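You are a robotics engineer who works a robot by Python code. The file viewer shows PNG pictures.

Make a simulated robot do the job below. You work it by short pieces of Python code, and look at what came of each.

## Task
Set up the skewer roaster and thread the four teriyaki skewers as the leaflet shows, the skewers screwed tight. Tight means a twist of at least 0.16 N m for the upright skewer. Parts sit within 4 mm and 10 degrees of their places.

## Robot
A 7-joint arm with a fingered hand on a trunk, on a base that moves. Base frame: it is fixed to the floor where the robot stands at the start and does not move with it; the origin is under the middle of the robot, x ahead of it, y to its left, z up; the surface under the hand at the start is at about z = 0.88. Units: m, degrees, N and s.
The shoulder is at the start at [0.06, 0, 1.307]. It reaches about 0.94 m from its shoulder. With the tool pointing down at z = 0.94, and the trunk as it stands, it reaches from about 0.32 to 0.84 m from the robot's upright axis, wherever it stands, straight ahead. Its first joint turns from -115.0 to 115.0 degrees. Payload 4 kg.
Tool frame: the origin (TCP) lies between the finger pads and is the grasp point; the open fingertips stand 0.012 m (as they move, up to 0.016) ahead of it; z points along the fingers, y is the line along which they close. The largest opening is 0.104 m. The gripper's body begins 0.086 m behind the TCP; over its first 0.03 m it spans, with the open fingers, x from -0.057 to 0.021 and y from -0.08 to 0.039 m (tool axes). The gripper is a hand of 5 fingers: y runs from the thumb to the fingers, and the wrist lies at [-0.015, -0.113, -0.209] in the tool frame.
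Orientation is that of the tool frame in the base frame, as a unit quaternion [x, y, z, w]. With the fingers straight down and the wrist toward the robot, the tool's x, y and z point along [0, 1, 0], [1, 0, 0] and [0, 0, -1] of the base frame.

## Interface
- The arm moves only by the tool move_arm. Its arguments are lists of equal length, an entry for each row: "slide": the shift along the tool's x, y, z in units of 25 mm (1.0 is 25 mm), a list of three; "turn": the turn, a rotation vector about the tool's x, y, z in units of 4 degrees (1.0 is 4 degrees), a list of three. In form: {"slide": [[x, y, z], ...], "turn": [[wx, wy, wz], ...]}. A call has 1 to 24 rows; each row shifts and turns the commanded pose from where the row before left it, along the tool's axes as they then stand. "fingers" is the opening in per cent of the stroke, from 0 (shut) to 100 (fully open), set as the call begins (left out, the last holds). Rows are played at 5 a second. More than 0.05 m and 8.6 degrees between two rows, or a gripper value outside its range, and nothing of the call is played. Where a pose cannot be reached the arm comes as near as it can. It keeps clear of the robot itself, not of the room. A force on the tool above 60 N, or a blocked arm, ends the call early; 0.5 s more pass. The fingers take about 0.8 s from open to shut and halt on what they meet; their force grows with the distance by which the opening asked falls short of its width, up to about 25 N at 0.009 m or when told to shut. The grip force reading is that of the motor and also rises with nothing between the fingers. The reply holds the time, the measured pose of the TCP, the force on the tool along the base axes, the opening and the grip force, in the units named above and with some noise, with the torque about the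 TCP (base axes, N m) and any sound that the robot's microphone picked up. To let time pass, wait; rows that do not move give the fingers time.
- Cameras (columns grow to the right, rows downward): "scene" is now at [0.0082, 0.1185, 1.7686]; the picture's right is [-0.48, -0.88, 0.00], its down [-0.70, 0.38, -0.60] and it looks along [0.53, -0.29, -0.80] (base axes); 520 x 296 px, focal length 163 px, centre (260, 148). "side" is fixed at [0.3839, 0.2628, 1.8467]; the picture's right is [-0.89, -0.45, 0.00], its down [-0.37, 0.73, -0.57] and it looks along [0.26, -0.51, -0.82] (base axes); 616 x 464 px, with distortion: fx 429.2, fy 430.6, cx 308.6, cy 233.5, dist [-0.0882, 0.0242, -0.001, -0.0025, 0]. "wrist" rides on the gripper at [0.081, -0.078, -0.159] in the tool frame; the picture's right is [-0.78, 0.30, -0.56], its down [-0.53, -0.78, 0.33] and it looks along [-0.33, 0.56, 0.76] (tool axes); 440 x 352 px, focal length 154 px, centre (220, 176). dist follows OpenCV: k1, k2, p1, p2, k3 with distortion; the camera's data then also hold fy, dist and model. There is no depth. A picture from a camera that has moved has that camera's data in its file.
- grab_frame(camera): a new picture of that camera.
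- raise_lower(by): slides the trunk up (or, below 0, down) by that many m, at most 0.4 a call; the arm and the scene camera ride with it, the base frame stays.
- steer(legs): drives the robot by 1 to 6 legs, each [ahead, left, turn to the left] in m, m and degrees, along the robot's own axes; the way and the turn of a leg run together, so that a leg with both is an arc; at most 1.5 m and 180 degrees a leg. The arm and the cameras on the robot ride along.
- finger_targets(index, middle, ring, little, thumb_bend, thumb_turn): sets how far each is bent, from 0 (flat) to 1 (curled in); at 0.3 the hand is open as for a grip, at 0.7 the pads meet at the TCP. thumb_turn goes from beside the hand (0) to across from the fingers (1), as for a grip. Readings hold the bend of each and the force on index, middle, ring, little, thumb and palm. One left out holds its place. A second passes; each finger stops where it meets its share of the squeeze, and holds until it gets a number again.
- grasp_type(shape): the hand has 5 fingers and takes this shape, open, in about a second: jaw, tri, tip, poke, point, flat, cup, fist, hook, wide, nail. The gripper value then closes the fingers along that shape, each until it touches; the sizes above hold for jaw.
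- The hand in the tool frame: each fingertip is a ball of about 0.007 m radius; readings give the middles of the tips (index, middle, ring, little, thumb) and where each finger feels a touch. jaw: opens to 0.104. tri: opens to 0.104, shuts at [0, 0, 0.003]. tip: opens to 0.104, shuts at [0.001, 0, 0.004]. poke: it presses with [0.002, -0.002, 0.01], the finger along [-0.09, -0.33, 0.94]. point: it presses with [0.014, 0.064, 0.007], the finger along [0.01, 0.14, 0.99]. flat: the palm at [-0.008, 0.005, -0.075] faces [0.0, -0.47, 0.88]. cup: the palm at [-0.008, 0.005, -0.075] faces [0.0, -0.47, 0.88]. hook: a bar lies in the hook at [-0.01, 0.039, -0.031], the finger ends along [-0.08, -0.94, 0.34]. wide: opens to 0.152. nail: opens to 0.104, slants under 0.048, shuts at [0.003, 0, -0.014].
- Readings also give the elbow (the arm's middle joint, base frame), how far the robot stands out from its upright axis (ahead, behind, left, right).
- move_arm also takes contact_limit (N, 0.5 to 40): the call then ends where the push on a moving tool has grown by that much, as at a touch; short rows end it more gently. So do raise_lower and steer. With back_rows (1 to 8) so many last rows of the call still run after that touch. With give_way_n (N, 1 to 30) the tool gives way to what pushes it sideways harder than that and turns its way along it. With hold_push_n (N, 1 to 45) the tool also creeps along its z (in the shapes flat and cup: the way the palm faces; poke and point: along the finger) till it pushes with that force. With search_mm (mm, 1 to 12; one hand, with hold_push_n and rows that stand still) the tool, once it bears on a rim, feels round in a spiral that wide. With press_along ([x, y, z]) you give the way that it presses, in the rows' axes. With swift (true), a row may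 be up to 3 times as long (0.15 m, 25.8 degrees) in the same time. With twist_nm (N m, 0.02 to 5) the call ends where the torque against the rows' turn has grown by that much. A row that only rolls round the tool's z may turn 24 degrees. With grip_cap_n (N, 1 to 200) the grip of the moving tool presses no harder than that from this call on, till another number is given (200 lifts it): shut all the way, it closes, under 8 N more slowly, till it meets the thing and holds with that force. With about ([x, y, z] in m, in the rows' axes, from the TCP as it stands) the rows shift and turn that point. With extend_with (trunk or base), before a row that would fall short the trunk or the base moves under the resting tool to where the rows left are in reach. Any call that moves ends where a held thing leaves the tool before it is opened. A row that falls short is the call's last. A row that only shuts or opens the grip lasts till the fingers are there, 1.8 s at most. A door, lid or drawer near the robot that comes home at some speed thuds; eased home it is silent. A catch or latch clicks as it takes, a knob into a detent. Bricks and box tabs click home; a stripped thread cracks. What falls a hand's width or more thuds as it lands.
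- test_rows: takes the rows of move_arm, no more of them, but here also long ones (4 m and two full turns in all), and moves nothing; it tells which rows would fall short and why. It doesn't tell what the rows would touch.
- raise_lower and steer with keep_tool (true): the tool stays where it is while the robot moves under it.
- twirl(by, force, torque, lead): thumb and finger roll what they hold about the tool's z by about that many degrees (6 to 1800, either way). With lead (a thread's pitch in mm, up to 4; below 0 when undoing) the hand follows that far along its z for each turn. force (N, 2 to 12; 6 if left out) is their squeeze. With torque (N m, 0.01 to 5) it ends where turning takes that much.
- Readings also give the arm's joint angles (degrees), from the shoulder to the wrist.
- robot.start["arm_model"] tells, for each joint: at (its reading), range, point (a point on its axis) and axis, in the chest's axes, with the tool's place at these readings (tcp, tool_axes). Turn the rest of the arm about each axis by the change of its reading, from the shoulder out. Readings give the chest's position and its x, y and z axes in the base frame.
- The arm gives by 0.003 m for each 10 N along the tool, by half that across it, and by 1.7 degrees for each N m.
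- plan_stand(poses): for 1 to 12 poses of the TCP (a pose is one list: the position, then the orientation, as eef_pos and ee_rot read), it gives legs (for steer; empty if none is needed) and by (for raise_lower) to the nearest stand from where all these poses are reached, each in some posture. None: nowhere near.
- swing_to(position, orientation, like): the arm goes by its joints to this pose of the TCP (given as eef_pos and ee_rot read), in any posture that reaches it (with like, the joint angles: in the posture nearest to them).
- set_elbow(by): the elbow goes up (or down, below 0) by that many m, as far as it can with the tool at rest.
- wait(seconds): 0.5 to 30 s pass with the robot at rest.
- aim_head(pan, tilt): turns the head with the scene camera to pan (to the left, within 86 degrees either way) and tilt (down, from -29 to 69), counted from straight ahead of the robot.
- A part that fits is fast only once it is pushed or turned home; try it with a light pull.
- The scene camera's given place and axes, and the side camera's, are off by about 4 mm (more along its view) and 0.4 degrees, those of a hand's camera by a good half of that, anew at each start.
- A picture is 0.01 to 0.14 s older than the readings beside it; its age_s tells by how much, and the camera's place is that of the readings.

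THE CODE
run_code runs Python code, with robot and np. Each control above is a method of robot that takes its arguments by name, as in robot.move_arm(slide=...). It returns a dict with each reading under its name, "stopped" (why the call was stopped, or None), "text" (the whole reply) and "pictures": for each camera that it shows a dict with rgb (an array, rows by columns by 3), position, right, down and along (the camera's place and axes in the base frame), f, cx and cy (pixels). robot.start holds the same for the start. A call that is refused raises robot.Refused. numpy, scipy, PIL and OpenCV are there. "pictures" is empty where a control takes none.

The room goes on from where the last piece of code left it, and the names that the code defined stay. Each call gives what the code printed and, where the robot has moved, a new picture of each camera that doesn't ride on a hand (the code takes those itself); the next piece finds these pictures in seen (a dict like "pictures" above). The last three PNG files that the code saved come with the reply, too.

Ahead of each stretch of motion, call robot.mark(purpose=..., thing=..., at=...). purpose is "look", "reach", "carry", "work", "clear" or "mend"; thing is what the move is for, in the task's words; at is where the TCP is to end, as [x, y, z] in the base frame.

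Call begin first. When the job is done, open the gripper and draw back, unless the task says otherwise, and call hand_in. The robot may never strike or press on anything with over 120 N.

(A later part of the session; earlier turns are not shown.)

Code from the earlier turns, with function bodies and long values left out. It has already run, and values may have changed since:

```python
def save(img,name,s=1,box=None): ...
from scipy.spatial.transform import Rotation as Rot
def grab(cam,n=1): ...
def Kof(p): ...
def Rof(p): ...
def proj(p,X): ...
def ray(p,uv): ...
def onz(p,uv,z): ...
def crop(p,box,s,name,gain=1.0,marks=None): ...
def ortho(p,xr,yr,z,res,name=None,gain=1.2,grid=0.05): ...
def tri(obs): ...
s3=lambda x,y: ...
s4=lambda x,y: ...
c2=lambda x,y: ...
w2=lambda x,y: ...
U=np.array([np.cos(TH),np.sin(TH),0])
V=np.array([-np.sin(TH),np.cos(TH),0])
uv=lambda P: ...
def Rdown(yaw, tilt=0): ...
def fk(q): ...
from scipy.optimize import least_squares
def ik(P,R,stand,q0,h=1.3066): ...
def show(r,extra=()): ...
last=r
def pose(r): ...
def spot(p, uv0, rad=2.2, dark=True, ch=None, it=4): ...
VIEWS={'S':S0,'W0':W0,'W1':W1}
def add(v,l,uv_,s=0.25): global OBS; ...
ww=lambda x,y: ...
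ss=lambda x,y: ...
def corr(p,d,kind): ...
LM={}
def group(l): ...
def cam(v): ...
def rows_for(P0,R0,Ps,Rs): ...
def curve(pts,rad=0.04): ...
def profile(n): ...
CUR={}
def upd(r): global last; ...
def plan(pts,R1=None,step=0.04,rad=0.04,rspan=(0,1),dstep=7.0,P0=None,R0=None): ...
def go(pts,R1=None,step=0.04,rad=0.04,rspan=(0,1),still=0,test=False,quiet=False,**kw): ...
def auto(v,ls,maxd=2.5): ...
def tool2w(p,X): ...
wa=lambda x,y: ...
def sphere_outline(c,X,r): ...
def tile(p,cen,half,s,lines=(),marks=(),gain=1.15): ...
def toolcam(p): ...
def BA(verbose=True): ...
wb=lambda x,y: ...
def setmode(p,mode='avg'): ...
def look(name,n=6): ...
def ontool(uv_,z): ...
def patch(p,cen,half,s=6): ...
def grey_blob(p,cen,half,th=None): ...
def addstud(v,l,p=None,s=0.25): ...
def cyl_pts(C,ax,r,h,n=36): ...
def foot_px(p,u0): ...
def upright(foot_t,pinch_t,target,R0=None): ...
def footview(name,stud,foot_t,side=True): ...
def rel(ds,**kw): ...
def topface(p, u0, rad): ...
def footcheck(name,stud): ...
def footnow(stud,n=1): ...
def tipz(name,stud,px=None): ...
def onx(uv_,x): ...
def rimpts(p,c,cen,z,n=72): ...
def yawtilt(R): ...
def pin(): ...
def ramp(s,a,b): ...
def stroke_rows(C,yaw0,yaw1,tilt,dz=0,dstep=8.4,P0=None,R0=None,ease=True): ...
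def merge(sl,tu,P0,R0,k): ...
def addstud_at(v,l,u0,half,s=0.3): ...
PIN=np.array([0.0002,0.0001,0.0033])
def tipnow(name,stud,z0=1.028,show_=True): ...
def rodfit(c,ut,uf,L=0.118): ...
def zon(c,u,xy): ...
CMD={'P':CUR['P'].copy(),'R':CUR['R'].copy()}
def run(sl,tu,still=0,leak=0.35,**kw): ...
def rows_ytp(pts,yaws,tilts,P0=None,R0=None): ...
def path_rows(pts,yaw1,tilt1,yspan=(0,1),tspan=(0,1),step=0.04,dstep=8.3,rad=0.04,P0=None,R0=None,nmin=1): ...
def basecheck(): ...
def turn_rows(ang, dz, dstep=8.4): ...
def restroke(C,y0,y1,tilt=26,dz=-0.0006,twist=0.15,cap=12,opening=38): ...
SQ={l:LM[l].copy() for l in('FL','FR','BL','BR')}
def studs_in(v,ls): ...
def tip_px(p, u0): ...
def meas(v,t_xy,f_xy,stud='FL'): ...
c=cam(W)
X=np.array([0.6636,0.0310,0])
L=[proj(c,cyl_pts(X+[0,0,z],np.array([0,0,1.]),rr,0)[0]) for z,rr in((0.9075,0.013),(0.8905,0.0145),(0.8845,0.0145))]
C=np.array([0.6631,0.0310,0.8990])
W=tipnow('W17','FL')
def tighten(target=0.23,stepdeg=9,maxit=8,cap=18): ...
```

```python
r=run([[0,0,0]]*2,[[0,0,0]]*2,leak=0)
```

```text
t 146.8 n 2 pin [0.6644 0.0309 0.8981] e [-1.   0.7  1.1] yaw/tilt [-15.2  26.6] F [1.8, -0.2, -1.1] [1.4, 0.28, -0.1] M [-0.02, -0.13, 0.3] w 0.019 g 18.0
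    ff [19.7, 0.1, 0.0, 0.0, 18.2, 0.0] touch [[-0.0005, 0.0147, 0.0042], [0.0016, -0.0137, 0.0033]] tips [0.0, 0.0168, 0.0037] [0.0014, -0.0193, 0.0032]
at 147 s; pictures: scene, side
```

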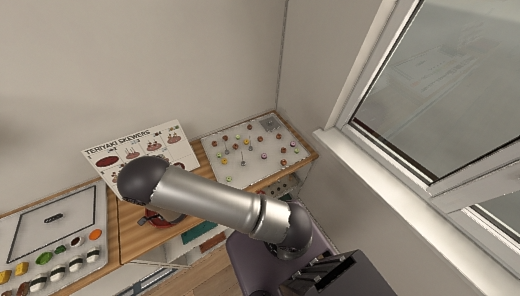

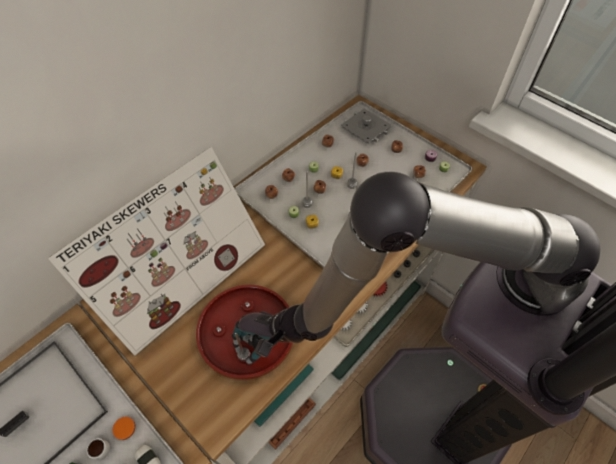

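```python
def seg(a,b,ra,rb,n=8): return [(np.array(a)*(1-t)+np.array(b)*t,ra*(1-t)+rb*t) for t in np.linspace(0,1,n)]
def handmodel(half=0.028):
    S=[]
    for x in np.linspace(-0.044,0.008,6):
        S+=seg([x,0.032,-0.077],[x,-0.066,-0.130],0.014,0.014,12); S+=seg([x,0.03,-0.09],[x,-0.06,-0.145],0.014,0.014,10)
    S+=seg([-0.015,-0.068,-0.150],[-0.015,-0.113,-0.209],0.040,0.046,6); S+=seg([-0.015,-0.113,-0.209],[-0.015,-0.113,-0.209],0.052,0.052,1)
    S+=seg([0.002,-0.04,-0.10],[0,-0.048,-0.05],0.021,0.013); S+=seg([0,-0.048,-0.05],[0,-half,0.003],0.012,0.008)
    S+=seg([0.008,0.035,-0.072],[0.004,half+0.014,-0.025],0.011,0.009); S+=seg([0.004,half+0.014,-0.025],[0,half,0.003],0.009,0.0075)
    for x,z in((-0.009,-0.022),(-0.027,-0.026),(-0.044,-0.038)):
        S+=seg([x,0.033,-0.07],[x,0.027,z-0.003],0.01,0.009,5)+seg([x,0.027,z-0.003],[x,0.005,z],0.009,0.008,4)+seg([x,0.005,z],[x,-0.005,z-0.027],0.008,0.007,4)
    S+=seg([0.085,-0.085,-0.17],[0.02,-0.10,-0.19],0.025,0.012,5)
    return np.array([s[0] for s in S]),np.array([s[1] for s in S])
def clear(pinP,yaw,tilt,cyls,half=0.028,ret=False):
    Cc,rr=handmodel(half); R=Rdown(yaw,tilt); X=np.array(pinP)+(Cc-PIN)@R.T; best=(9,None)
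    for nm,(x,y,ztop,r) in cyls.items():
        dh=np.hypot(X[:,0]-x,X[:,1]-y)-r; dz=X[:,2]-ztop
        d=np.where(dz>0,np.hypot(np.maximum(dh,0),dz),np.maximum(dh,dz))-rr
        if d.min()<best[0]: best=(d.min(),nm)
    return best
SH=np.array([0.0014,-0.0008,0]); ST={l:SQ[l]+SH for l in SQ}
def rods(ls): 
    d={l:(ST[l][0],ST[l][1],1.029,0.0025) for l in ls}; d.update({l+'f':(ST[l][0],ST[l][1],0.909,0.015) for l in ls}); return d
def freeyaws(P,tilt,cyls,m=0.008,half=0.028):
    ys=np.arange(-180,180,5); ok=np.array([clear(P,y,tilt,cyls,half)[0]>m for y in ys]); out=[]; 
    for k,g in __import__('itertools').groupby(zip(ys,ok),key=lambda t:t[1]):
        g=list(g)
        if k: out.append((int(g[0][0]),int(g[-1][0])))
    return out
for tilt in(20,23,26):
    print('tilt',tilt,'own rod',round(clear(np.r_[ST['FL'][:2],0.899],0,tilt,{'r':(ST['FL'][0],ST['FL'][1],1.029,0.0025)})[0],4))
    for s,pres in(('BL',['FL']),('FR',['FL']),('BR',['FL']),('FR',['FL','BL']),('BR',['FL','BL']),('BR',['FL','FR']),('BL',['FL','BR']),('BL',['FL','FR']),('FR',['FL','BR']),('BR',['FL','BL','FR']),('FR',['FL','BL','BR']),('BL',['FL','FR','BR'])):
        print('  ',s,pres,freeyaws(np.r_[ST[s][:2],0.899],tilt,rods(pres)))
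```

```text
tilt 20 own rod 0.0075
   BL ['FL'] [(-180, -150), (-30, 175)]
   FR ['FL'] [(-120, 120)]
   BR ['FL'] [(-180, -130), (-80, 175)]
   FR ['FL', 'BL'] [(-120, 120)]
   BR ['FL', 'BL'] [(-80, 120)]
   BR ['FL', 'FR'] [(-180, -150), (-30, 175)]
   BL ['FL', 'BR'] [(-180, -150), (60, 175)]
   BL ['FL', 'FR'] [(-180, -150), (10, 175)]
   FR ['FL', 'BR'] [(-120, 30)]
   BR ['FL', 'BL', 'FR'] [(-30, 120)]
   FR ['FL', 'BL', 'BR'] [(-120, 30)]
   BL ['FL', 'FR', 'BR'] [(-180, -150), (60, 175)]
tilt 23 own rod 0.0085
   BL ['FL'] [(-180, -150), (-30, 175)]
   FR ['FL'] [(-120, 120)]
   BR ['FL'] [(-180, -135), (-85, 175)]
   FR ['FL', 'BL'] [(-120, 120)]
   BR ['FL', 'BL'] [(-85, 120)]
   BR ['FL', 'FR'] [(-180, -150), (-30, 175)]
   BL ['FL', 'BR'] [(-180, -150), (60, 175)]
   BL ['FL', 'FR'] [(-180, -150), (5, 175)]
   FR ['FL', 'BR'] [(-120, 30)]
   BR ['FL', 'BL', 'FR'] [(-30, 120)]
   FR ['FL', 'BL', 'BR'] [(-120, 30)]
   BL ['FL', 'FR', 'BR'] [(-180, -150), (60, 175)]
tilt 26 own rod 0.0095
   BL ['FL'] [(-180, -150), (-35, 175)]
   FR ['FL'] [(-125, 120)]
   BR ['FL'] [(-180, -140), (-85, 175)]
   FR ['FL', 'BL'] [(-125, 120)]
   BR ['FL', 'BL'] [(-85, 120)]
   BR ['FL', 'FR'] [(-180, -150), (-35, 175)]
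   BL ['FL', 'BR'] [(-180, -150), (55, 175)]
   BL ['FL', 'FR'] [(-180, -150), (5, 175)]
   FR ['FL', 'BR'] [(-125, 30)]
   BR ['FL', 'BL', 'FR'] [(-35, 120)]
   FR ['FL', 'BL', 'BR'] [(-125, 30)]
   BL ['FL', 'FR', 'BR'] [(-180, -150), (55, 175)]
at 147 s; pictures: none, as the robot has not moved
```

```python
def sweep(Pp,stand,tilt,h=1.278):
    sh=np.array(stand[:2])+0.06*np.array([np.cos(np.radians(stand[2])),np.sin(np.radians(stand[2]))]); rad=np.degrees(np.arctan2(*(Pp[:2]-sh)[::-1]))
    ys=np.arange(-180,240,10); out=[]
    for y in ys:
        R=Rdown(y,tilt); Wr=Pp-R@PIN+R@np.array([-0.015,-0.113,-0.209]); out.append(np.linalg.norm(Wr-np.r_[sh,h]))
    out=np.array(out); ok=ys[(out<0.665)&(abs(ys-(rad-40))<=150)]; return round(rad),(ok.min(),ok.max()),out.min().round(2)
for v_ in(-0.195,-0.1,-0.05,0.0,0.05):
    s=0.186*U+v_*V; s=[s[0],s[1],-17.6]
    print(v_,{l:sweep(np.r_[ST[l][:2],0.9],s,24) for l in('FL','BL','BR','FR')})
tray={}
for k in LM:
    if k[0] in 'CLPO' and len(k)==2: tray[k]=(LM[k][0],LM[k][1],LM[k][2]+0.001,0.02 if k[0] in'CP' else 0.017)
for k in('S2','S3','S4'): tray[k]=(*LM[k+'t'][:2],1.019,0.0025); tray[k+'f']=(*LM[k+'f'][:2],0.9,0.015)
for k,gone in(('S4',[]),('S2',[]),('S3',[]),('S4',['S2']),('S3',['S2']),('S3',['S4']),('S2',['S4']),('S4',['S2','S3']),('S3',['S2','S4'])):
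    ob={n:v for n,v in tray.items() if n[:2] not in gone+[k]}
    print(k,gone,LM[k+'f'],freeyaws(np.r_[LM[k+'f'][:2],0.8925],23,ob,0.005))
```

```text
-0.195 {'FL': (31, (np.int64(-120), np.int64(90)), np.float64(0.46)), 'BL': (25, (np.int64(-100), np.int64(60)), np.float64(0.52)), 'BR': (18, (np.int64(-130), np.int64(80)), np.float64(0.47)), 'FR': (24, (np.int64(-160), np.int64(120)), np.float64(0.4))}
-0.1 {'FL': (24, (np.int64(-160), np.int64(130)), np.float64(0.4)), 'BL': (18, (np.int64(-130), np.int64(80)), np.float64(0.46)), 'BR': (10, (np.int64(-160), np.int64(100)), np.float64(0.42)), 'FR': (15, (np.int64(-170), np.int64(120)), np.float64(0.35))}
-0.05 {'FL': (19, (np.int64(-170), np.int64(120)), np.float64(0.37)), 'BL': (13, (np.int64(-140), np.int64(90)), np.float64(0.44)), 'BR': (5, (np.int64(-180), np.int64(100)), np.float64(0.4)), 'FR': (9, (np.int64(-180), np.int64(110)), np.float64(0.33))}
0.0 {'FL': (14, (np.int64(-170), np.int64(120)), np.float64(0.35)), 'BL': (9, (np.int64(-160), np.int64(100)), np.float64(0.42)), 'BR': (-1, (np.int64(-180), np.int64(100)), np.float64(0.39)), 'FR': (3, (np.int64(-180), np.int64(110)), np.float64(0.32))}
0.05 {'FL': (8, (np.int64(-180), np.int64(110)), np.float64(0.33)), 'BL': (4, (np.int64(-180), np.int64(110)), np.float64(0.4)), 'BR': (-7, (np.int64(-180), np.int64(100)), np.float64(0.38)), 'FR': (-4, (np.int64(-180), np.int64(100)), np.float64(0.3))}
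S4 [] [ 0.6495 -0.5575  0.8906] [(-155, -140), (-85, -45), (100, 120)]
S2 [] [ 0.5991 -0.4467  0.8906] [(-180, 40), (95, 120), (160, 175)]
S3 [] [ 0.7363 -0.4345  0.8906] [(25, 45)]
S4 ['S2'] [ 0.6495 -0.5575  0.8906] [(-155, -45), (100, 120)]
S3 ['S2'] [ 0.7363 -0.4345  0.8906] [(25, 45)]
S3 ['S4'] [ 0.7363 -0.4345  0.8906] [(20, 45)]
S2 ['S4'] [ 0.5991 -0.4467  0.8906] [(-180, 120), (160, 175)]
S4 ['S2', 'S3'] [ 0.6495 -0.5575  0.8906] [(-175, -45), (100, 120)]
S3 ['S2', 'S4'] [ 0.7363 -0.4345  0.8906] [(20, 45)]
at 147 s; pictures: none, as the robot has not moved
```

```python
ob={n:v for n,v in tray.items() if n[:2]!='S3'}
S3p=np.r_[(LM['S3f'][:2]+LM['S3t'][:2])/2,0.8925]
for tilt in(21,24):
  for y in(15,25,30,35,40,50):
    ds=sorted([(round(clear(S3p,y,tilt,{n:v},0.026)[0],4),n) for n,v in ob.items()])[:3]; print(tilt,y,ds)
print(freeyaws(S3p,22,ob,0.002,0.026))
```

```text
21 15 [(np.float64(0.0039), 'S4'), (np.float64(0.0055), 'C3'), (np.float64(0.0207), 'L2')]
21 25 [(np.float64(0.0111), 'S4'), (np.float64(0.0143), 'C3'), (np.float64(0.0163), 'L2')]
21 30 [(np.float64(0.0141), 'L2'), (np.float64(0.0145), 'C3'), (np.float64(0.0175), 'S4')]
21 35 [(np.float64(0.0117), 'L2'), (np.float64(0.0119), 'C3'), (np.float64(0.0243), 'C2')]
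21 40 [(np.float64(0.0091), 'L2'), (np.float64(0.0095), 'C3'), (np.float64(0.0257), 'C2')]
21 50 [(np.float64(0.004), 'L2'), (np.float64(0.0052), 'C3'), (np.float64(0.0292), 'C1')]
24 15 [(np.float64(-0.0017), 'S4'), (np.float64(0.0039), 'C3'), (np.float64(0.0208), 'L2')]
24 25 [(np.float64(0.0096), 'S4'), (np.float64(0.0135), 'C3'), (np.float64(0.0163), 'L2')]
24 30 [(np.float64(0.013), 'C3'), (np.float64(0.0141), 'L2'), (np.float64(0.0178), 'S4')]
24 35 [(np.float64(0.0103), 'C3'), (np.float64(0.012), 'L2'), (np.float64(0.0214), 'C2')]
24 40 [(np.float64(0.0081), 'C3'), (np.float64(0.0096), 'L2'), (np.float64(0.0228), 'C2')]
24 50 [(np.float64(0.0042), 'C3'), (np.float64(0.0045), 'L2'), (np.float64(0.0278), 'C1')]
[(-175, -145), (-90, -70), (20, 50)]
at 147 s; pictures: none, as the robot has not moved
```

```python
OBST=dict(tray); OBST.update(rods(['FL']))
def chk(sl,tu,obst=None,half=0.028,P0=None,R0=None):
    obst=OBST if obst is None else obst
    P,R=(CMD['P'] if P0 is None else P0).copy(),(CMD['R'] if R0 is None else R0).copy(); Cc,rr=handmodel(half); best={}
    for i,(s_,t_) in enumerate(zip(sl,tu)):
        for f in(0.25,0.5,0.75,1):
            Pf=P+R@np.array(s_)*0.025*f; Rf=R@Rot.from_rotvec(np.radians(np.array(t_,float)*4*f)).as_matrix(); X=Pf+Cc@Rf.T
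            for nm,(x,y,ztop,r) in obst.items():
                dh=np.hypot(X[:,0]-x,X[:,1]-y)-r; dz=X[:,2]-ztop
                d=(np.where(dz>0,np.hypot(np.maximum(dh,0),dz),np.maximum(dh,dz))-rr).min()
                if d<best.get(nm,(9,))[0]: best[nm]=(d,i)
            # leaflet plane and walls
            u_=X@U; v_=X@V; dl=((0.812+(X[:,2]-0.883)*0.553-u_)*0.875-rr)[(v_>-0.03)&(v_<0.44)&(X[:,2]<1.17)]
            for nm,d in(('leaflet',dl),('backwall',1.06-u_-rr),('sill',(v_+0.69-rr)[X[:,2]<1.05]),('wall',v_+0.73-rr)):
                if len(d) and d.min()<best.get(nm,(9,))[0]: best[nm]=(d.min(),i)
        P,R=Pf,Rf
    out=sorted([(round(float(v[0])*1000,1),k,v[1]) for k,v in best.items()])[:4]; print('   clear mm',out); return out
robot.mark(purpose='clear',thing='skewer',at=[0.664,0.015,0.96])
P=pin()
sl,tu,_,_=path_rows([P+[0,-0.006,0.05],[0.69,-0.09,1.06],np.r_[S3p[:2],1.06],np.r_[S3p[:2],0.925]],30,23,yspan=(0.15,0.75),tspan=(0.3,0.7),step=0.04)
print(len(sl)); o=chk(sl,tu)
assert o[0][0]>3
r=run([[0,0,0]]+sl[:3],[[0,0,0]]+tu[:3],fingers=38,leak=0) if False else None
r=run([[0,0,0]],[[0,0,0]],fingers=38,leak=0)
robot.mark(purpose='reach',thing='skewer',at=[S3p[0],S3p[1],0.895])
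r=run(sl,tu)
W=look('W20'); save(W['rgb'],'w.png',3); c=cam('W20')
save(np.hstack([tile(W,proj(c,LM['S3t'])[0],20,16,marks=proj(c,[LM['S3t']]),gain=1.2),tile(W,proj(c,LM['S3f'])[0],20,16,[proj(c,x) for x in cyl_pts(np.r_[S3p[:2],0.89],np.array([0,0,1.]),0.0135,0.018)],gain=1.2)]),'t.png')
```

```text
19
   clear mm [(2.6, 'FLf', 0), (8.3, 'S3', 16), (10.4, 'FL', 0), (20.3, 'S3f', 18)]
Traceback (most recent call last):
  File "code58", line 23, in <module>
    assert o[0][0]>3
           ^^^^^^^^^
AssertionError
at 147 s; pictures: none, as the robot has not moved
```

```python
robot.mark(purpose='clear',thing='skewer',at=[0.664,0.015,0.96])
r=run([[0,0,0]],[[0,0,0]],fingers=38,leak=0)
robot.mark(purpose='reach',thing='skewer',at=[S3p[0],S3p[1],0.895])
r=run(sl,tu)
W=look('W20'); save(W['rgb'],'w.png',3); c=cam('W20')
save(np.hstack([tile(W,proj(c,LM['S3t'])[0],20,16,marks=proj(c,[LM['S3t']]),gain=1.2),tile(W,proj(c,LM['S3f'])[0],20,16,[proj(c,x) for x in cyl_pts(np.r_[S3p[:2],0.89],np.array([0,0,1.]),0.0135,0.018)],gain=1.2)]),'t.png')
```

```text
t 148.3 n 1 pin [0.6642 0.0306 0.8983] e [-1.2  0.4  1.3] yaw/tilt [-15.6  26.6] F [0.9, 0.0, -0.1] [0.16, 0.1, 0.05] M [-0.01, 0.0, 0.01] w 0.0391 g 0.0
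t 153.5 n 19 pin [ 0.7377 -0.4331  0.9278] e [1.1 1.5 2.8] yaw/tilt [30.2 23. ] F [-0.6, -0.4, -0.3]  M [0.02, 0.02, 0.0] w 0.0391 g 0.1
at 154 s; pictures: scene, side, w.png, t.png
```

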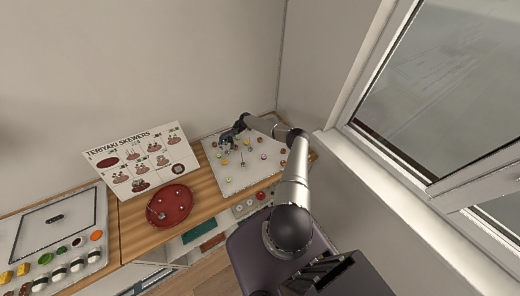

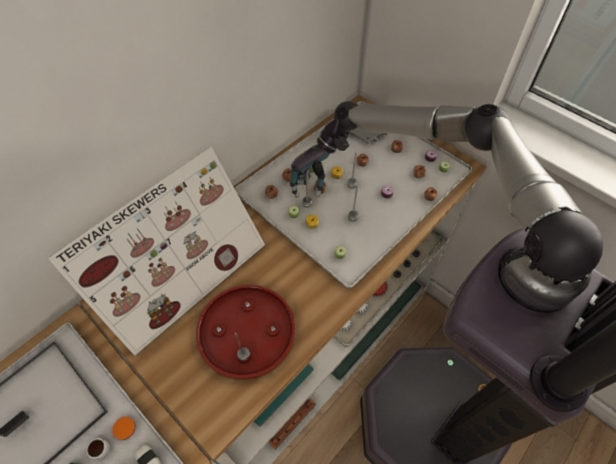

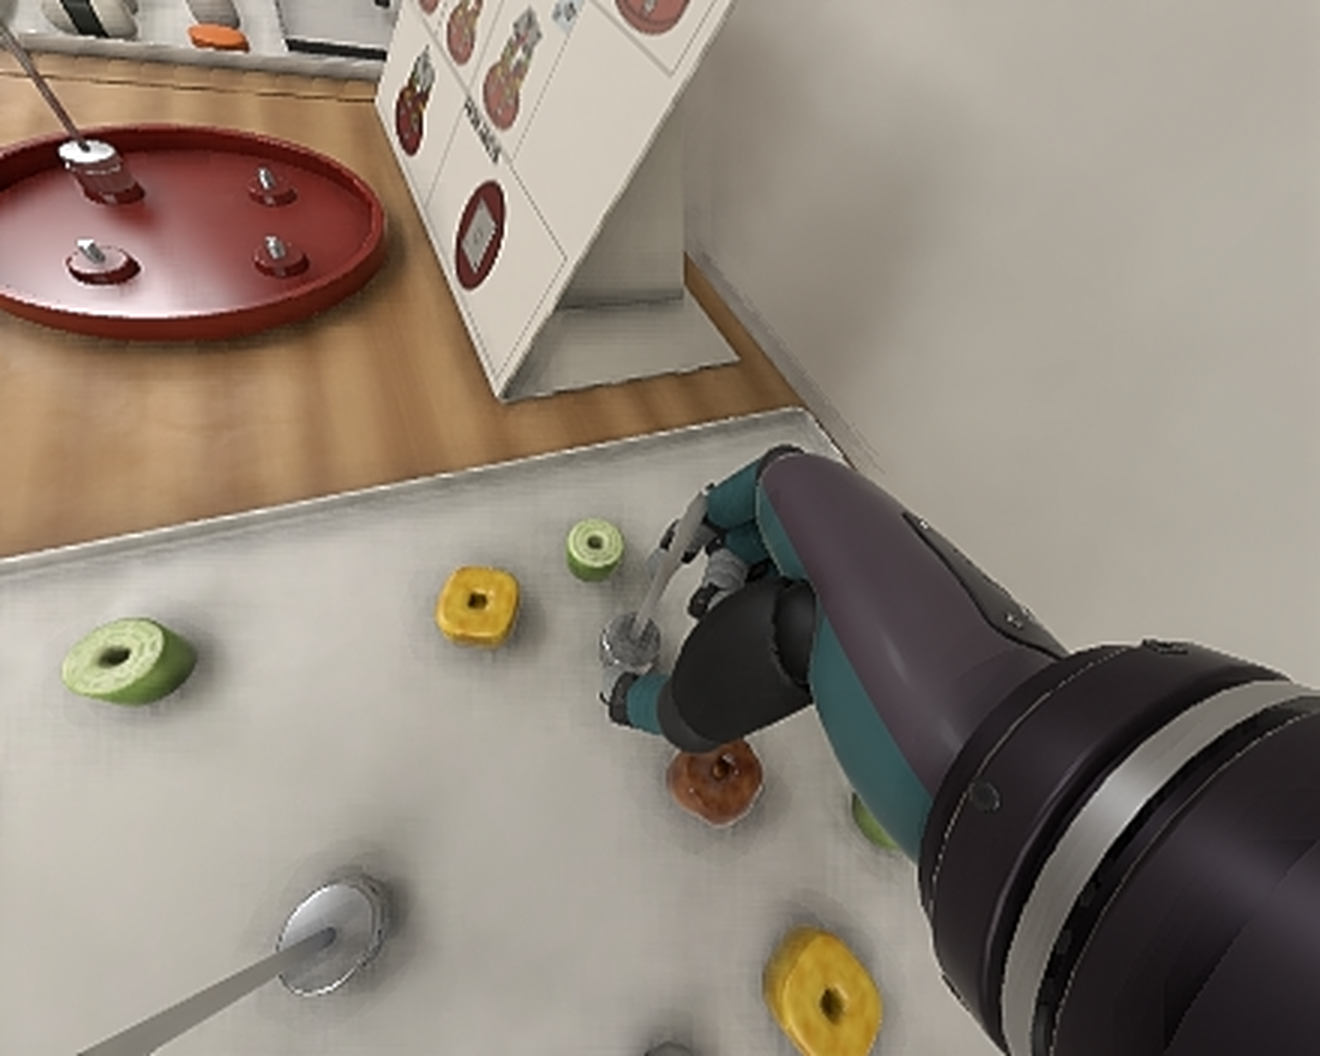

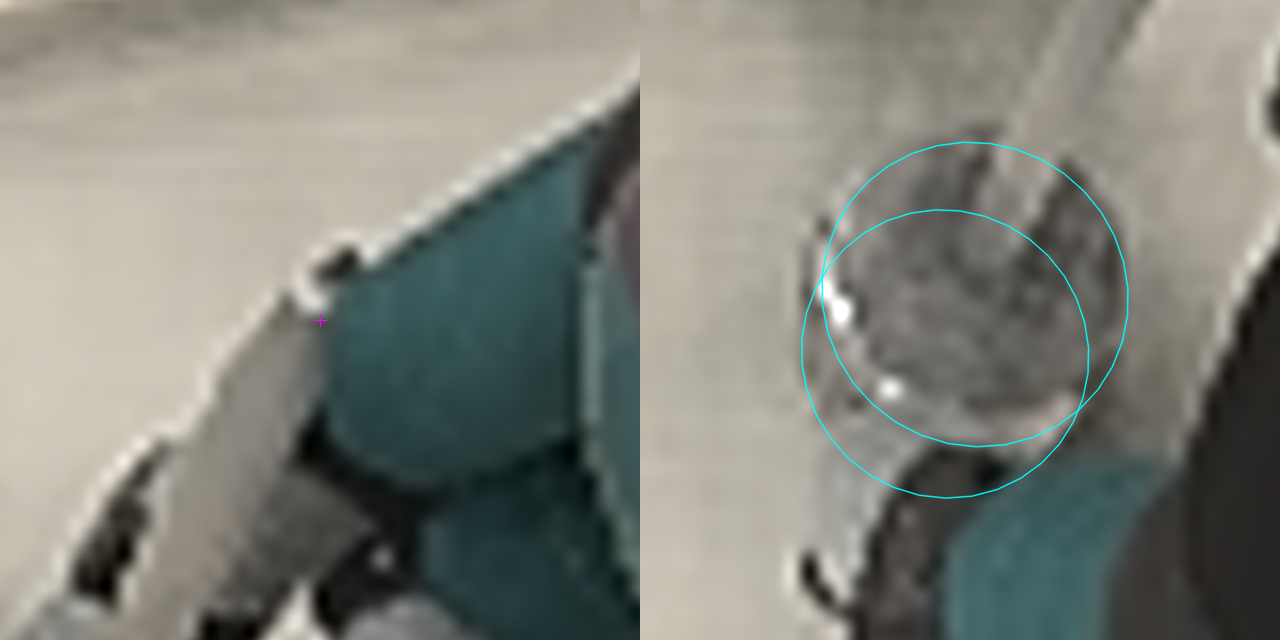

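```python
print(last['elbow'],uv(np.array(last['elbow'])),last['joint angles'],last['trunk travel left (down, up)'])
auto('W20',['L1','L2','P1','P2','C3'])
c=cam('W20'); u1=proj(c,LM['S3t'])[0]+(np.array([317,280])-320)/16; u2=proj(c,LM['S3f'])[0]+(np.array([333,282])-320)/16
print(rodfit(c,u1,u2,0.1195), onz(c,u2,0.899),onz(c,u1,1.0188))
crop(VIEWS['W20'],(10,35,110,105),13,'w2.png',1.4)
```

```text
[0.3503, -0.5593, 1.2255] [ 0.5038 -0.4263] [41.8, 98.7, 74.7, 55.8, -44.2, 57.1, -45.1] [-0.857, 0.133]
L1 [2.06 1.  ] ; L2 [ 0.76 -0.64] ; P1 [ 0.67 -0.74] ; P2 [ 0.36 -1.26] ; C3 [ 0.46 -3.41] SKIP; 
(array([ 0.736 , -0.434 ,  1.0206]), array([ 0.3,  0.2, -0.3, -0.1])) [[ 0.7367 -0.4338  0.899 ]] [[ 0.7373 -0.4333  1.0188]]
at 154 s; pictures: w2.png
```

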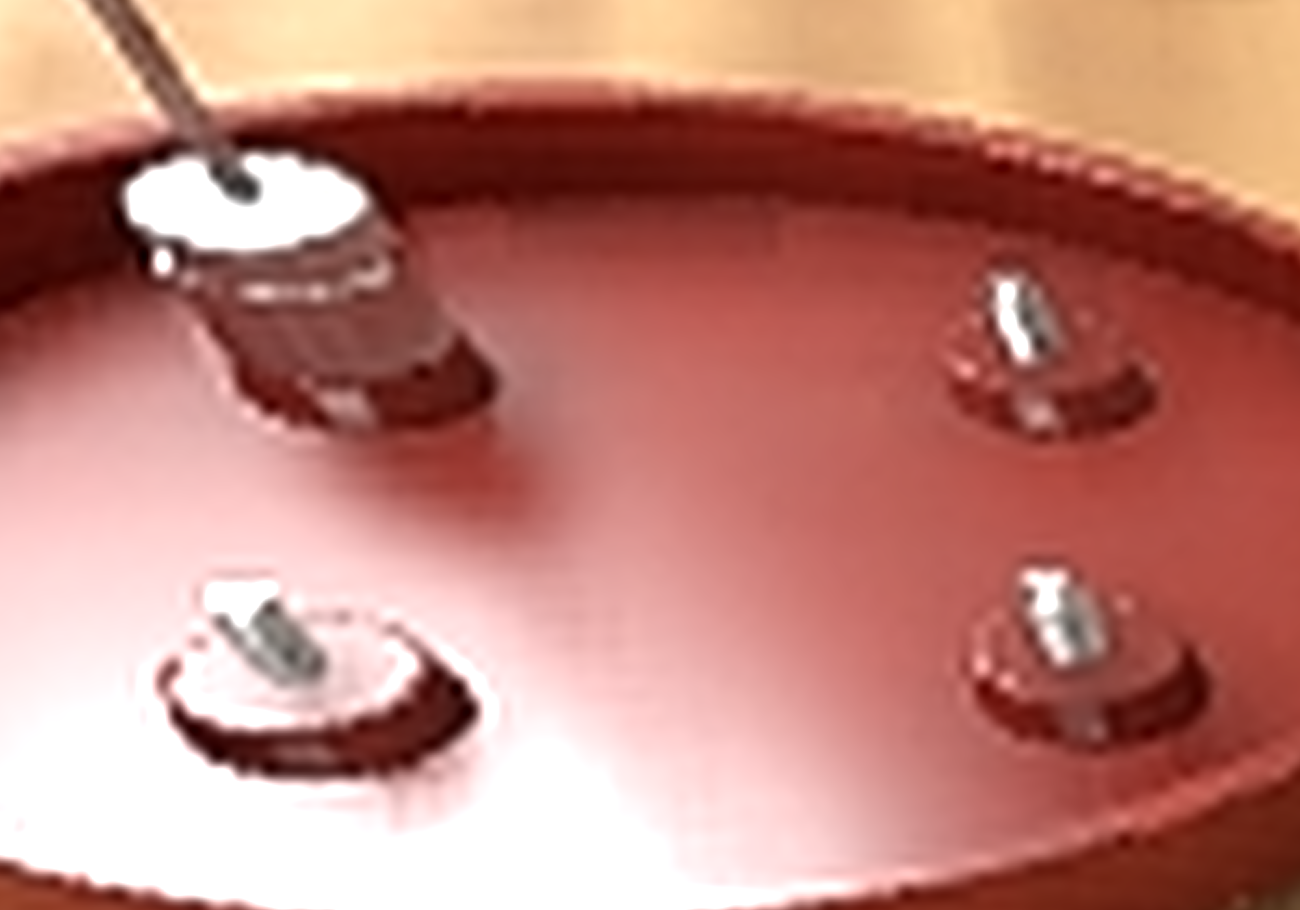

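```python
G=np.array([0.7364,-0.4339,0.8922])
sl,tu,_,_=path_rows([G],30,23,step=0.012); r=run(sl,tu)
r=run([[0,0,0]],[[0,0,0]],fingers=0,grip_cap_n=12)
Wg=look('Wg',4); zg=pin()[2]
assert min(r['finger forces'][0],r['finger forces'][4])>3
robot.mark(purpose='carry',thing='skewer',at=[0.749,0.004,0.912])
sl,tu,_,_=path_rows([pin()+[0,0,0.06]],30,23,step=0.018); r=run(sl,tu)
W=look('W21',4)
save(np.hstack([tile(p,(228,172),65,5.2,gain=1.2) for p in(Wg,W)]),'t.png')
```

```text
t 155.4 n 4 pin [ 0.7363 -0.4329  0.8928] e [-0.1  1.   0.6] yaw/tilt [30.3 23. ] F [0.7, -1.5, 3.1]  M [0.0, 0.04, 0.06] w 0.0387 g 0.0
    ff [0.7, 0.1, 0.0, 0.0, 2.8, 0.0] touch [[-0.0042, 0.0283, 0.0129], [-0.0061, -0.0301, 0.0111]] tips [-0.0009, 0.0282, 0.0039] [0.0004, -0.0277, 0.0032]
t 156.3 n 1 pin [ 0.7365 -0.4331  0.8929] e [0.2 0.5 0.5] yaw/tilt [30.3 23. ] F [-0.3, 0.4, 4.5] [-0.03, -0.3, 4.11] M [-0.05, 0.07, 0.0] w 0.0225 g 9.0
    ff [1.2, 0.0, 0.0, 0.0, 5.6, 0.0] touch [[-0.0001, 0.0116, 0.0037], [-0.0029, -0.0218, 0.01]] tips [0.0005, 0.0184, 0.0046] [0.0009, -0.0221, 0.0026]
Traceback (most recent call last):
  File "code61", line 6, in <module>
    assert min(r['finger forces'][0],r['finger forces'][4])>3
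           ^^^^^^^^^^^^^^^^^^^^^^^^^^^^^^^^^^^^^^^^^^^^^^^^^^
AssertionError
at 156 s; pictures: scene, side
```

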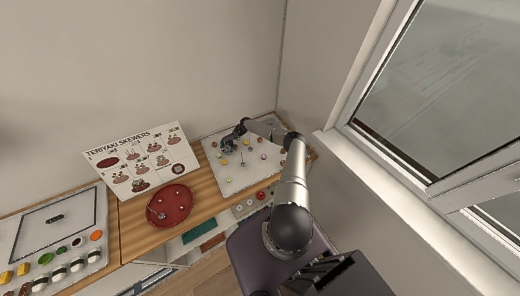

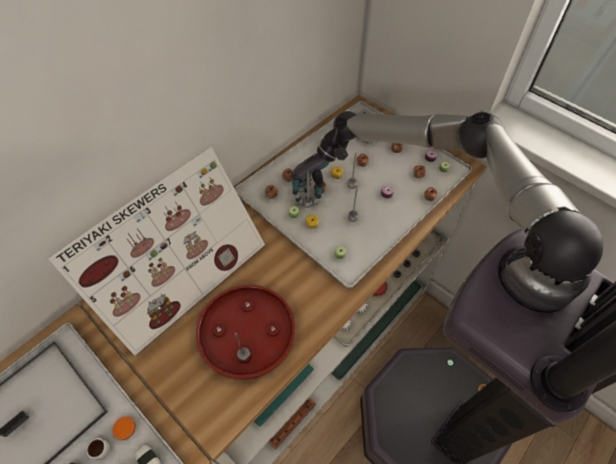

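```python
sl,tu,_,_=rows_ytp([[0.7364,-0.4337,0.8942]],[30],[23]); r=run(sl,tu,still=3)
Wg=look('Wg',4); save(tile(Wg,(228,172),65,8,gain=1.2),'t.png')
```

```text
t 157.6 n 4 pin [ 0.7355 -0.4353  0.8945] e [-1.  -1.6  0.3] yaw/tilt [30.2 23. ] F [0.9, 1.3, 0.7] [0.12, 0.02, 0.56] M [-0.02, 0.03, 0.0] w 0.0231 g 4.8
    ff [5.0, 0.0, 0.0, 0.0, 6.6, 0.0] touch [[-0.0013, 0.0131, 0.003], [0.0002, -0.0172, 0.0056]] tips [-0.0004, 0.0164, 0.0039] [-0.0007, -0.0209, 0.0035]
at 158 s; pictures: scene, side, t.png
```

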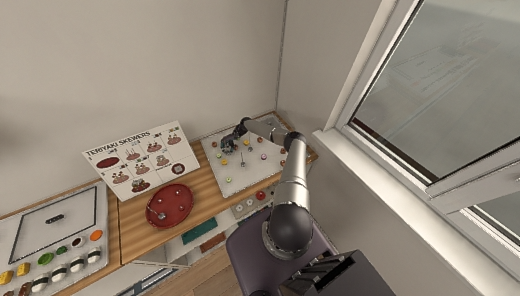

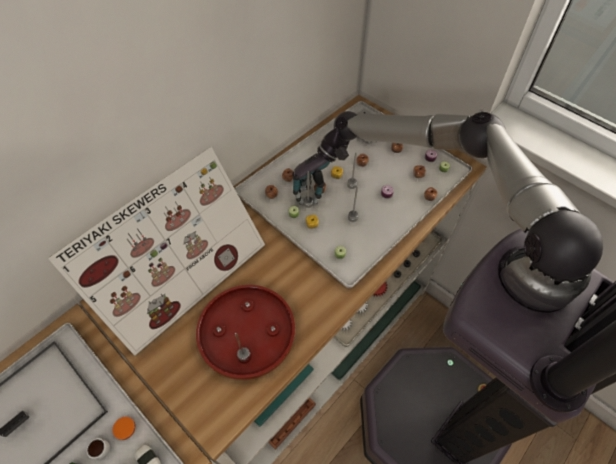

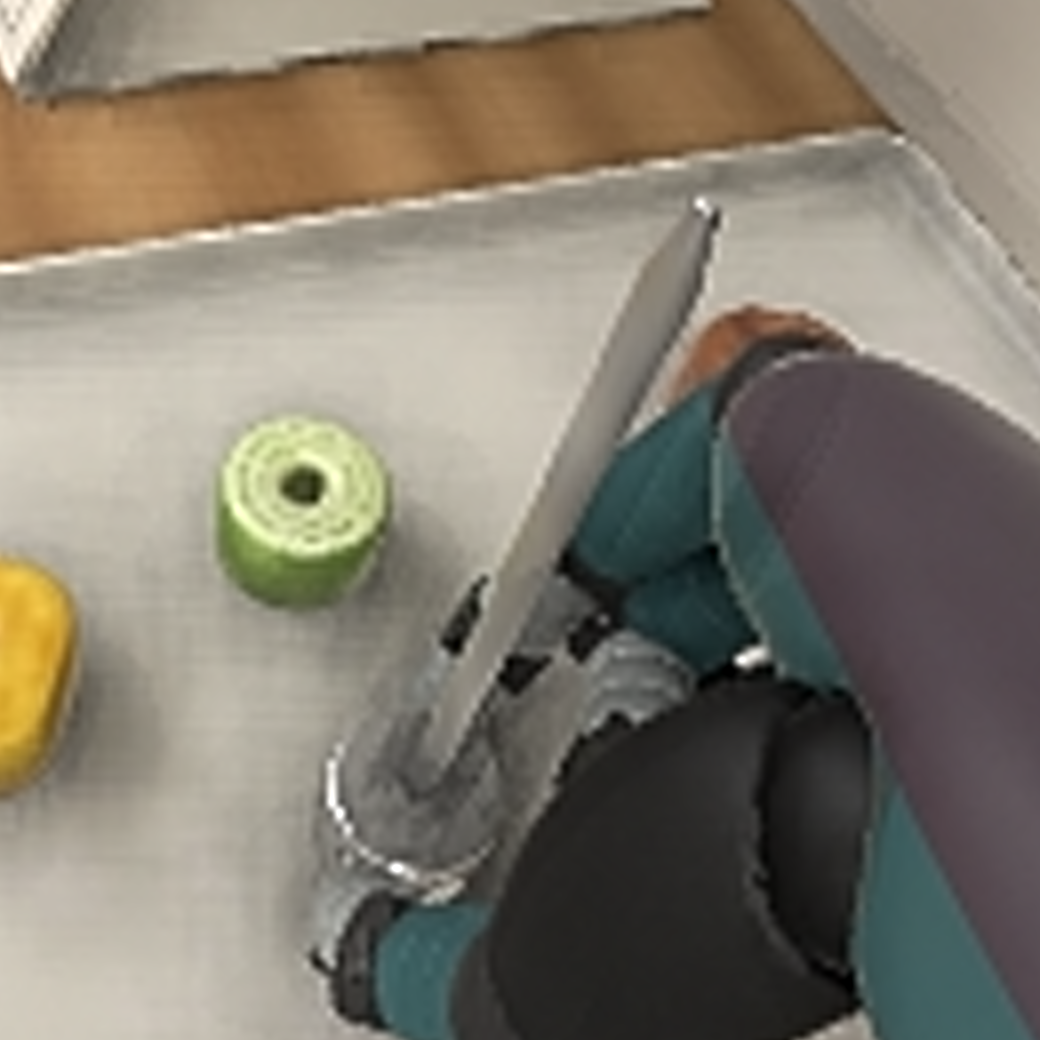

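```python
robot.mark(purpose='carry',thing='skewer',at=[0.749,0.004,0.912])
sl,tu,_,_=path_rows([pin()+[0,0,0.055]],30,23,step=0.016); r=run(sl,tu)
W=look('W21',4)
save(np.hstack([tile(p,(228,172),65,5.2,gain=1.2) for p in(Wg,W)]),'t.png')
```

```text
t 159.3 n 6 pin [ 0.7378 -0.4354  0.9492] e [ 2.3 -0.1 -0.3] yaw/tilt [30.2 23. ] F [-0.5, 0.4, -0.3]  M [0.03, -0.01, -0.03] w 0.0233 g 11.6
    ff [10.8, 0.0, 0.0, 0.0, 11.0, 0.1] touch [[0.0001, 0.0131, 0.0039], [0.0018, -0.0147, 0.0023]] tips [0.0011, 0.0168, 0.0038] [0.0012, -0.0197, 0.0033]
at 159 s; pictures: scene, side, t.png
```

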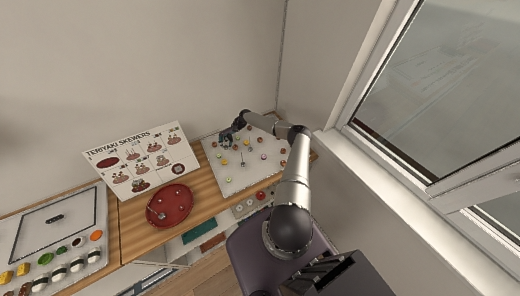

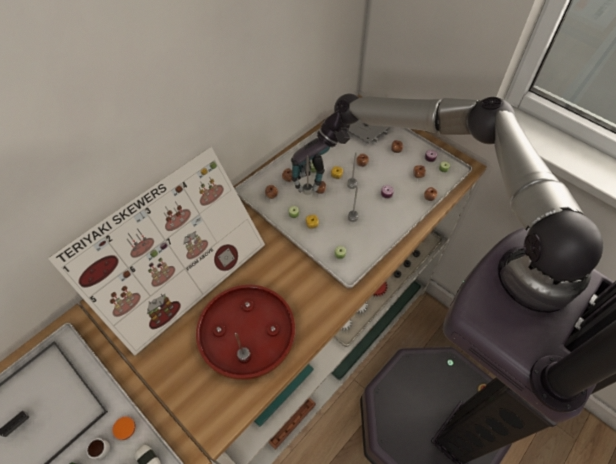

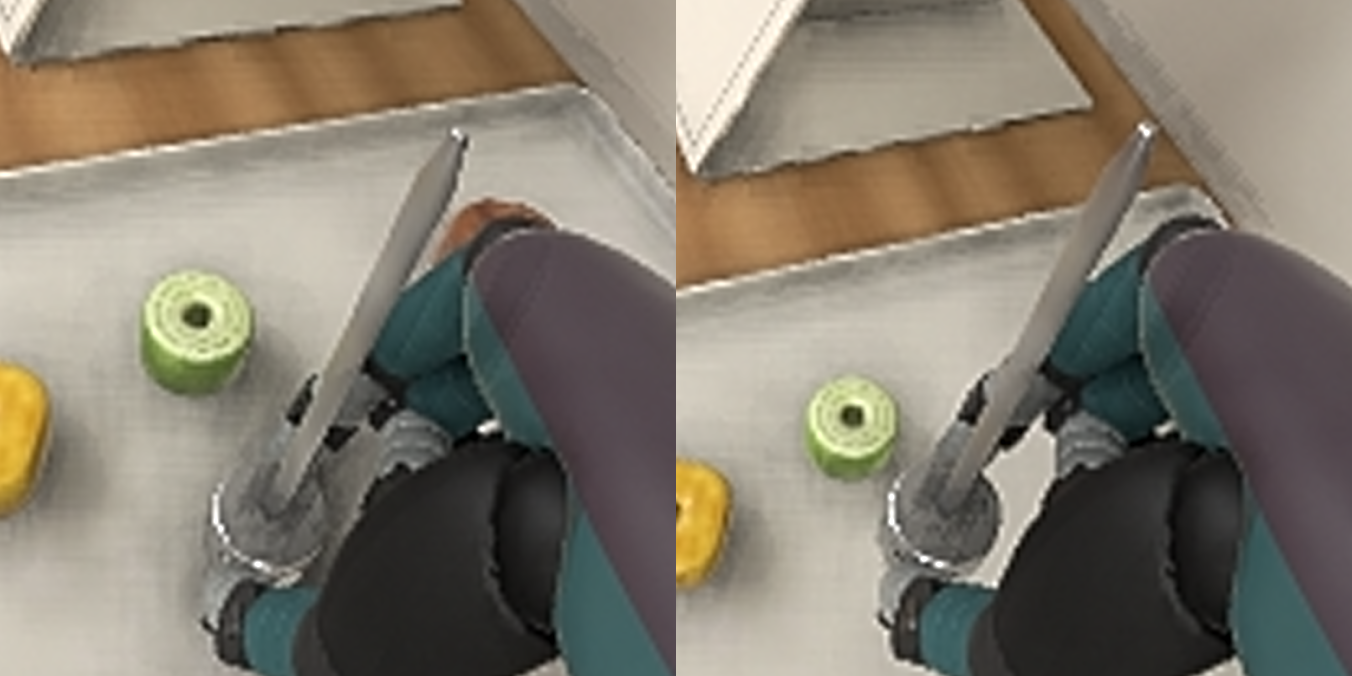

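```python
for k in('S3','S3f'): OBST.pop(k)
T=0.70*U+0.03*V+[0,0,0.95]
sl,tu,_,_=path_rows([0.73*U-0.12*V+[0,0,0.955],T],68,23,step=0.035,yspan=(0.2,1),rad=0.08); o=chk(sl,tu); assert o[0][0]>8
r=run(sl,tu); print(r['elbow'],r['joint angles'])
r=upd(robot.steer(legs=[[0.02,0.155,0]])); CMD['P'],CMD['R']=CUR['P'].copy(),CUR['R'].copy(); show(r,['robot x, y, heading','finger forces','elbow','chest position']); print(uv(pin()),yawtilt(CUR['R']))
W=look('W22'); save(W['rgb'],'w.png',3)
```

```text
clear mm [(39.8, 'L2', 1), (41.6, 'P1', 2), (47.1, 'C3', 0), (51.6, 'S4', 1)]
t 162.4 n 10 pin [ 0.6766 -0.1833  0.9488] e [ 0.6  1.  -1.2] yaw/tilt [67.9 22.9] F [0.9, 0.7, -0.4]  M [0.03, 0.0, 0.01] w 0.0227 g 12.2
    ff [10.1, 0.0, 0.0, 0.0, 10.3, 0.1] touch [[0.0001, 0.0134, 0.0044], [0.002, -0.0147, 0.0032]] tips [0.0011, 0.0168, 0.0038] [0.0021, -0.0198, 0.0031]
[0.4342, -0.496, 1.2489] [24.4, 96.2, 73.3, 71.5, -46.1, 60.0, -48.5]
{'time_s': 164.2, 'eef_pos': [0.7435, -0.0433, 0.9521], 'ee_rot': [0.191, 0.961, 0.035, -0.196], 'ft_force': [-0.3, 0.7, 0.0], 'moment': [0.01, -0.02, 0.0], 'width': 0.0227, 'gripper_force': 12.1, 'robot x, y, heading': [0.183, -0.0986, -18.0], 'finger forces': [10.2, 0.0, 0.1, 0.0, 10.3, 0.0], 'elbow': [0.501, -0.3525, 1.2494], 'chest position': [0.1872, -0.0995, 1.2857]} STOP: None
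[0.72  0.185] (np.float64(67.60628120444072), np.float64(22.96897279367948))
at 164 s; pictures: scene, side, w.png
```

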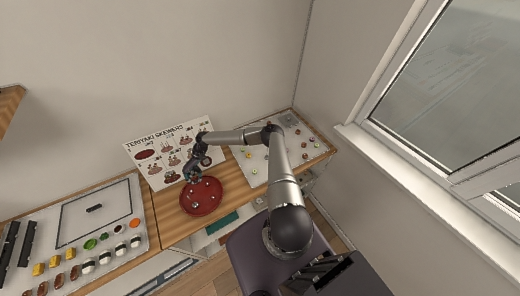

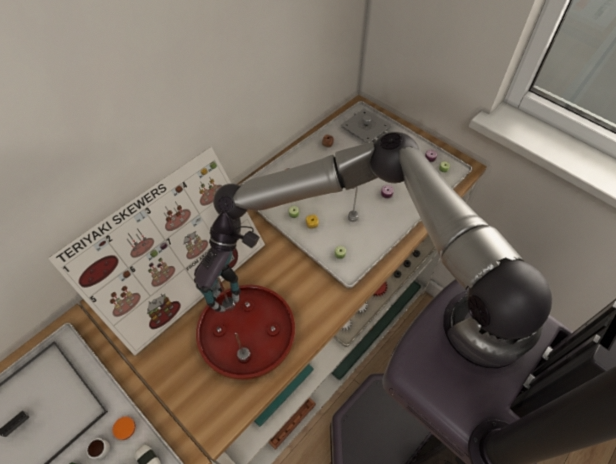

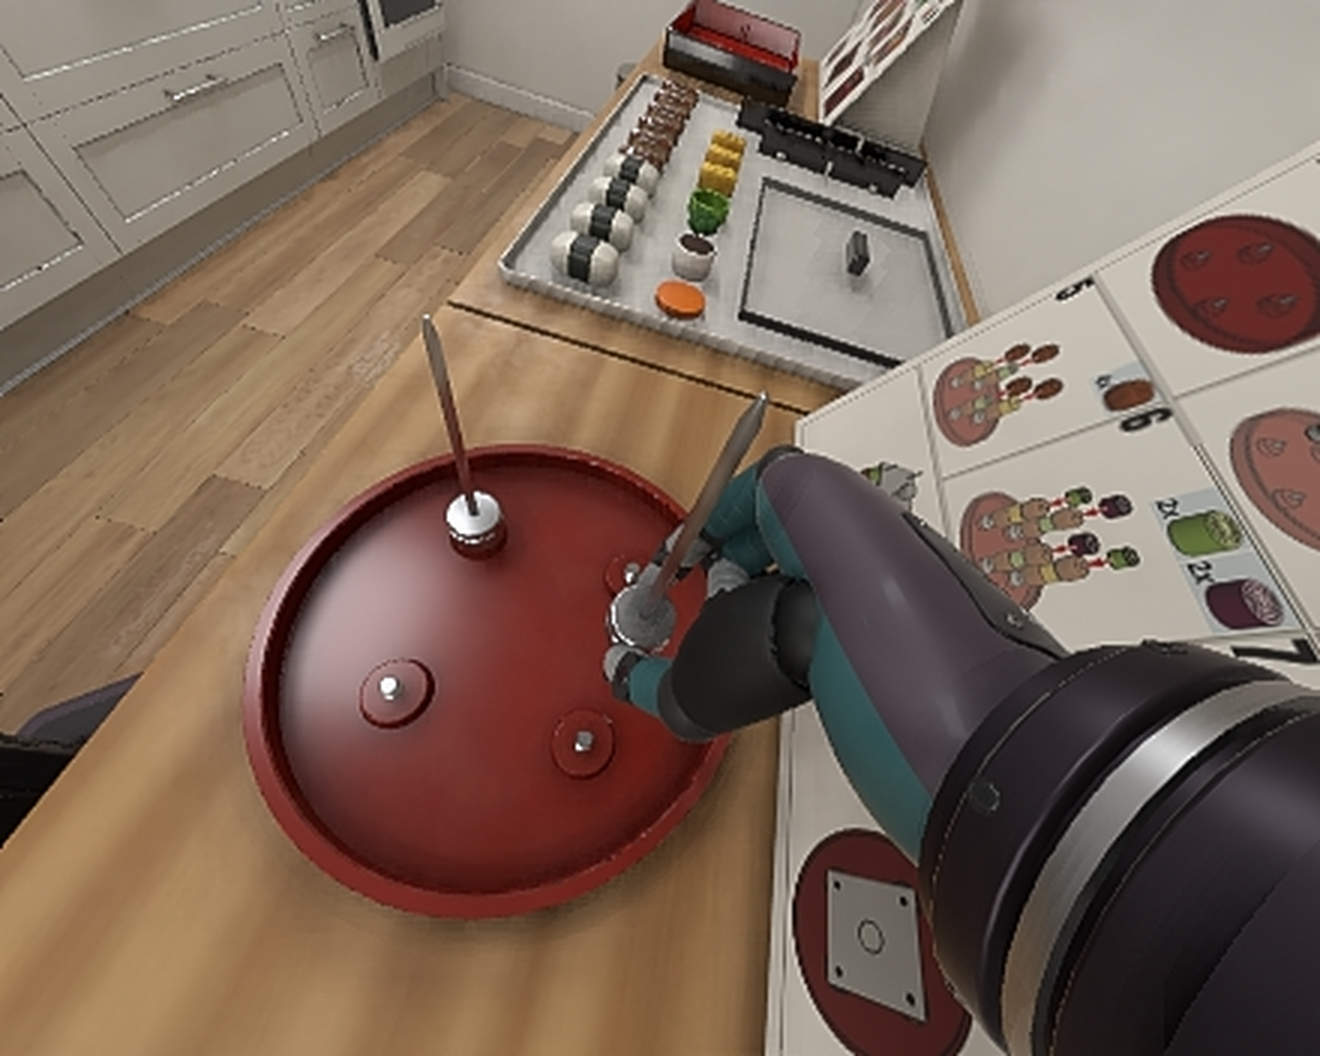

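```python
LOC={'FL':(-1,1),'BL':(1,1),'BR':(1,-1),'FR':(-1,-1)}
def studxy(ro,l):
    a=ro[2]; d=np.array(LOC[l])*0.045; return np.array([ro[0]+d[0]*np.cos(a)-d[1]*np.sin(a),ro[1]+d[0]*np.sin(a)+d[1]*np.cos(a)])
RO=least_squares(lambda x:np.concatenate([studxy(x,l)-ST[l][:2] for l in LOC]),[0.69,-0.02,-0.3]).x; print(RO,np.degrees(RO[2]))
ZS,ZTOP,ZTIP=0.8951,0.9082,1.0277
def fit_roaster(p,feats,ro0=None,prior=(0.003,0.003,0.02),quiet=False):
    # feats: (stud, z, pixel, sigma)
    c=cam(p); ro0=RO if ro0 is None else ro0
    def f(x): return np.r_[np.concatenate([(proj(c,[np.r_[studxy(x,l),z+x[3]]])[0]-u)/s for l,z,u,s in feats]),(x[:3]-ro0[:3])/prior,x[3]/0.0007]
    s=least_squares(f,np.r_[ro0[:3],0],x_scale=[.001,.001,.01,.001],loss='soft_l1',f_scale=2)
    if not quiet: print('roaster',s.x.round(4),'deg',np.degrees(s.x[2]).round(2),'res',s.fun.round(1))
    return s.x
def studpx(p,l,half=None):
    c=cam(p); X=np.r_[studxy(RO,l),ZS]; u0=proj(c,X)[0]; d=(X-c['position'])@c['along']
    return grey_blob(p,u0,half or max(6,0.013*c['f']/d))[0]
def heldfit(p,u_tip,u_top,ztop_t=None):
    # foot-top centre and axis in the tool frame
    tc=toolcam(p); ft=np.array(p['ft']); g=(ft[0]+ft[4])/2+[0,0.0003,0]
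    def f(x):
        ax=np.array([x[3],x[4],-np.sqrt(1-x[3]**2-x[4]**2)]); top=x[:3]; d=g-top; h=d@ax
        return np.r_[(proj(tc,[top])[0]-u_top)/0.3,(proj(tc,[top+0.1195*ax])[0]-u_tip)/0.5,(-h-GH)/0.0008,(d-h*ax)[:2]/[0.002,0.0012]]
    s=least_squares(f,np.r_[g+[0.002,0,-0.005],0.39,0],x_scale=0.001); x=s.x; ax=np.array([x[3],x[4],-np.sqrt(1-x[3]**2-x[4]**2)])
    print('top',x[:3],'axis',ax,'world axis',p['R']@ax,'res',s.fun.round(1)); return x[:3],ax
GH=0.0055
W=VIEWS['W22']; c=cam(W)
pts=[(765/3,394/3),(640/3,618/3),(427/3,316/3),(473/3,513/3),(632/3,574/3),(389/3,687/3)]
save(np.vstack([np.hstack([tile(W,np.round(u),15,14,marks=[np.round(u)],gain=1.3) for u in pts[i:i+3]]) for i in(0,3)]),'t.png'); print(np.round(pts))
```

```text
[ 0.6929 -0.0256 -0.2963] -16.976565189672357
[[255. 131.]
 [213. 206.]
 [142. 105.]
 [158. 171.]
 [211. 191.]
 [130. 229.]]
at 164 s; pictures: t.png
```

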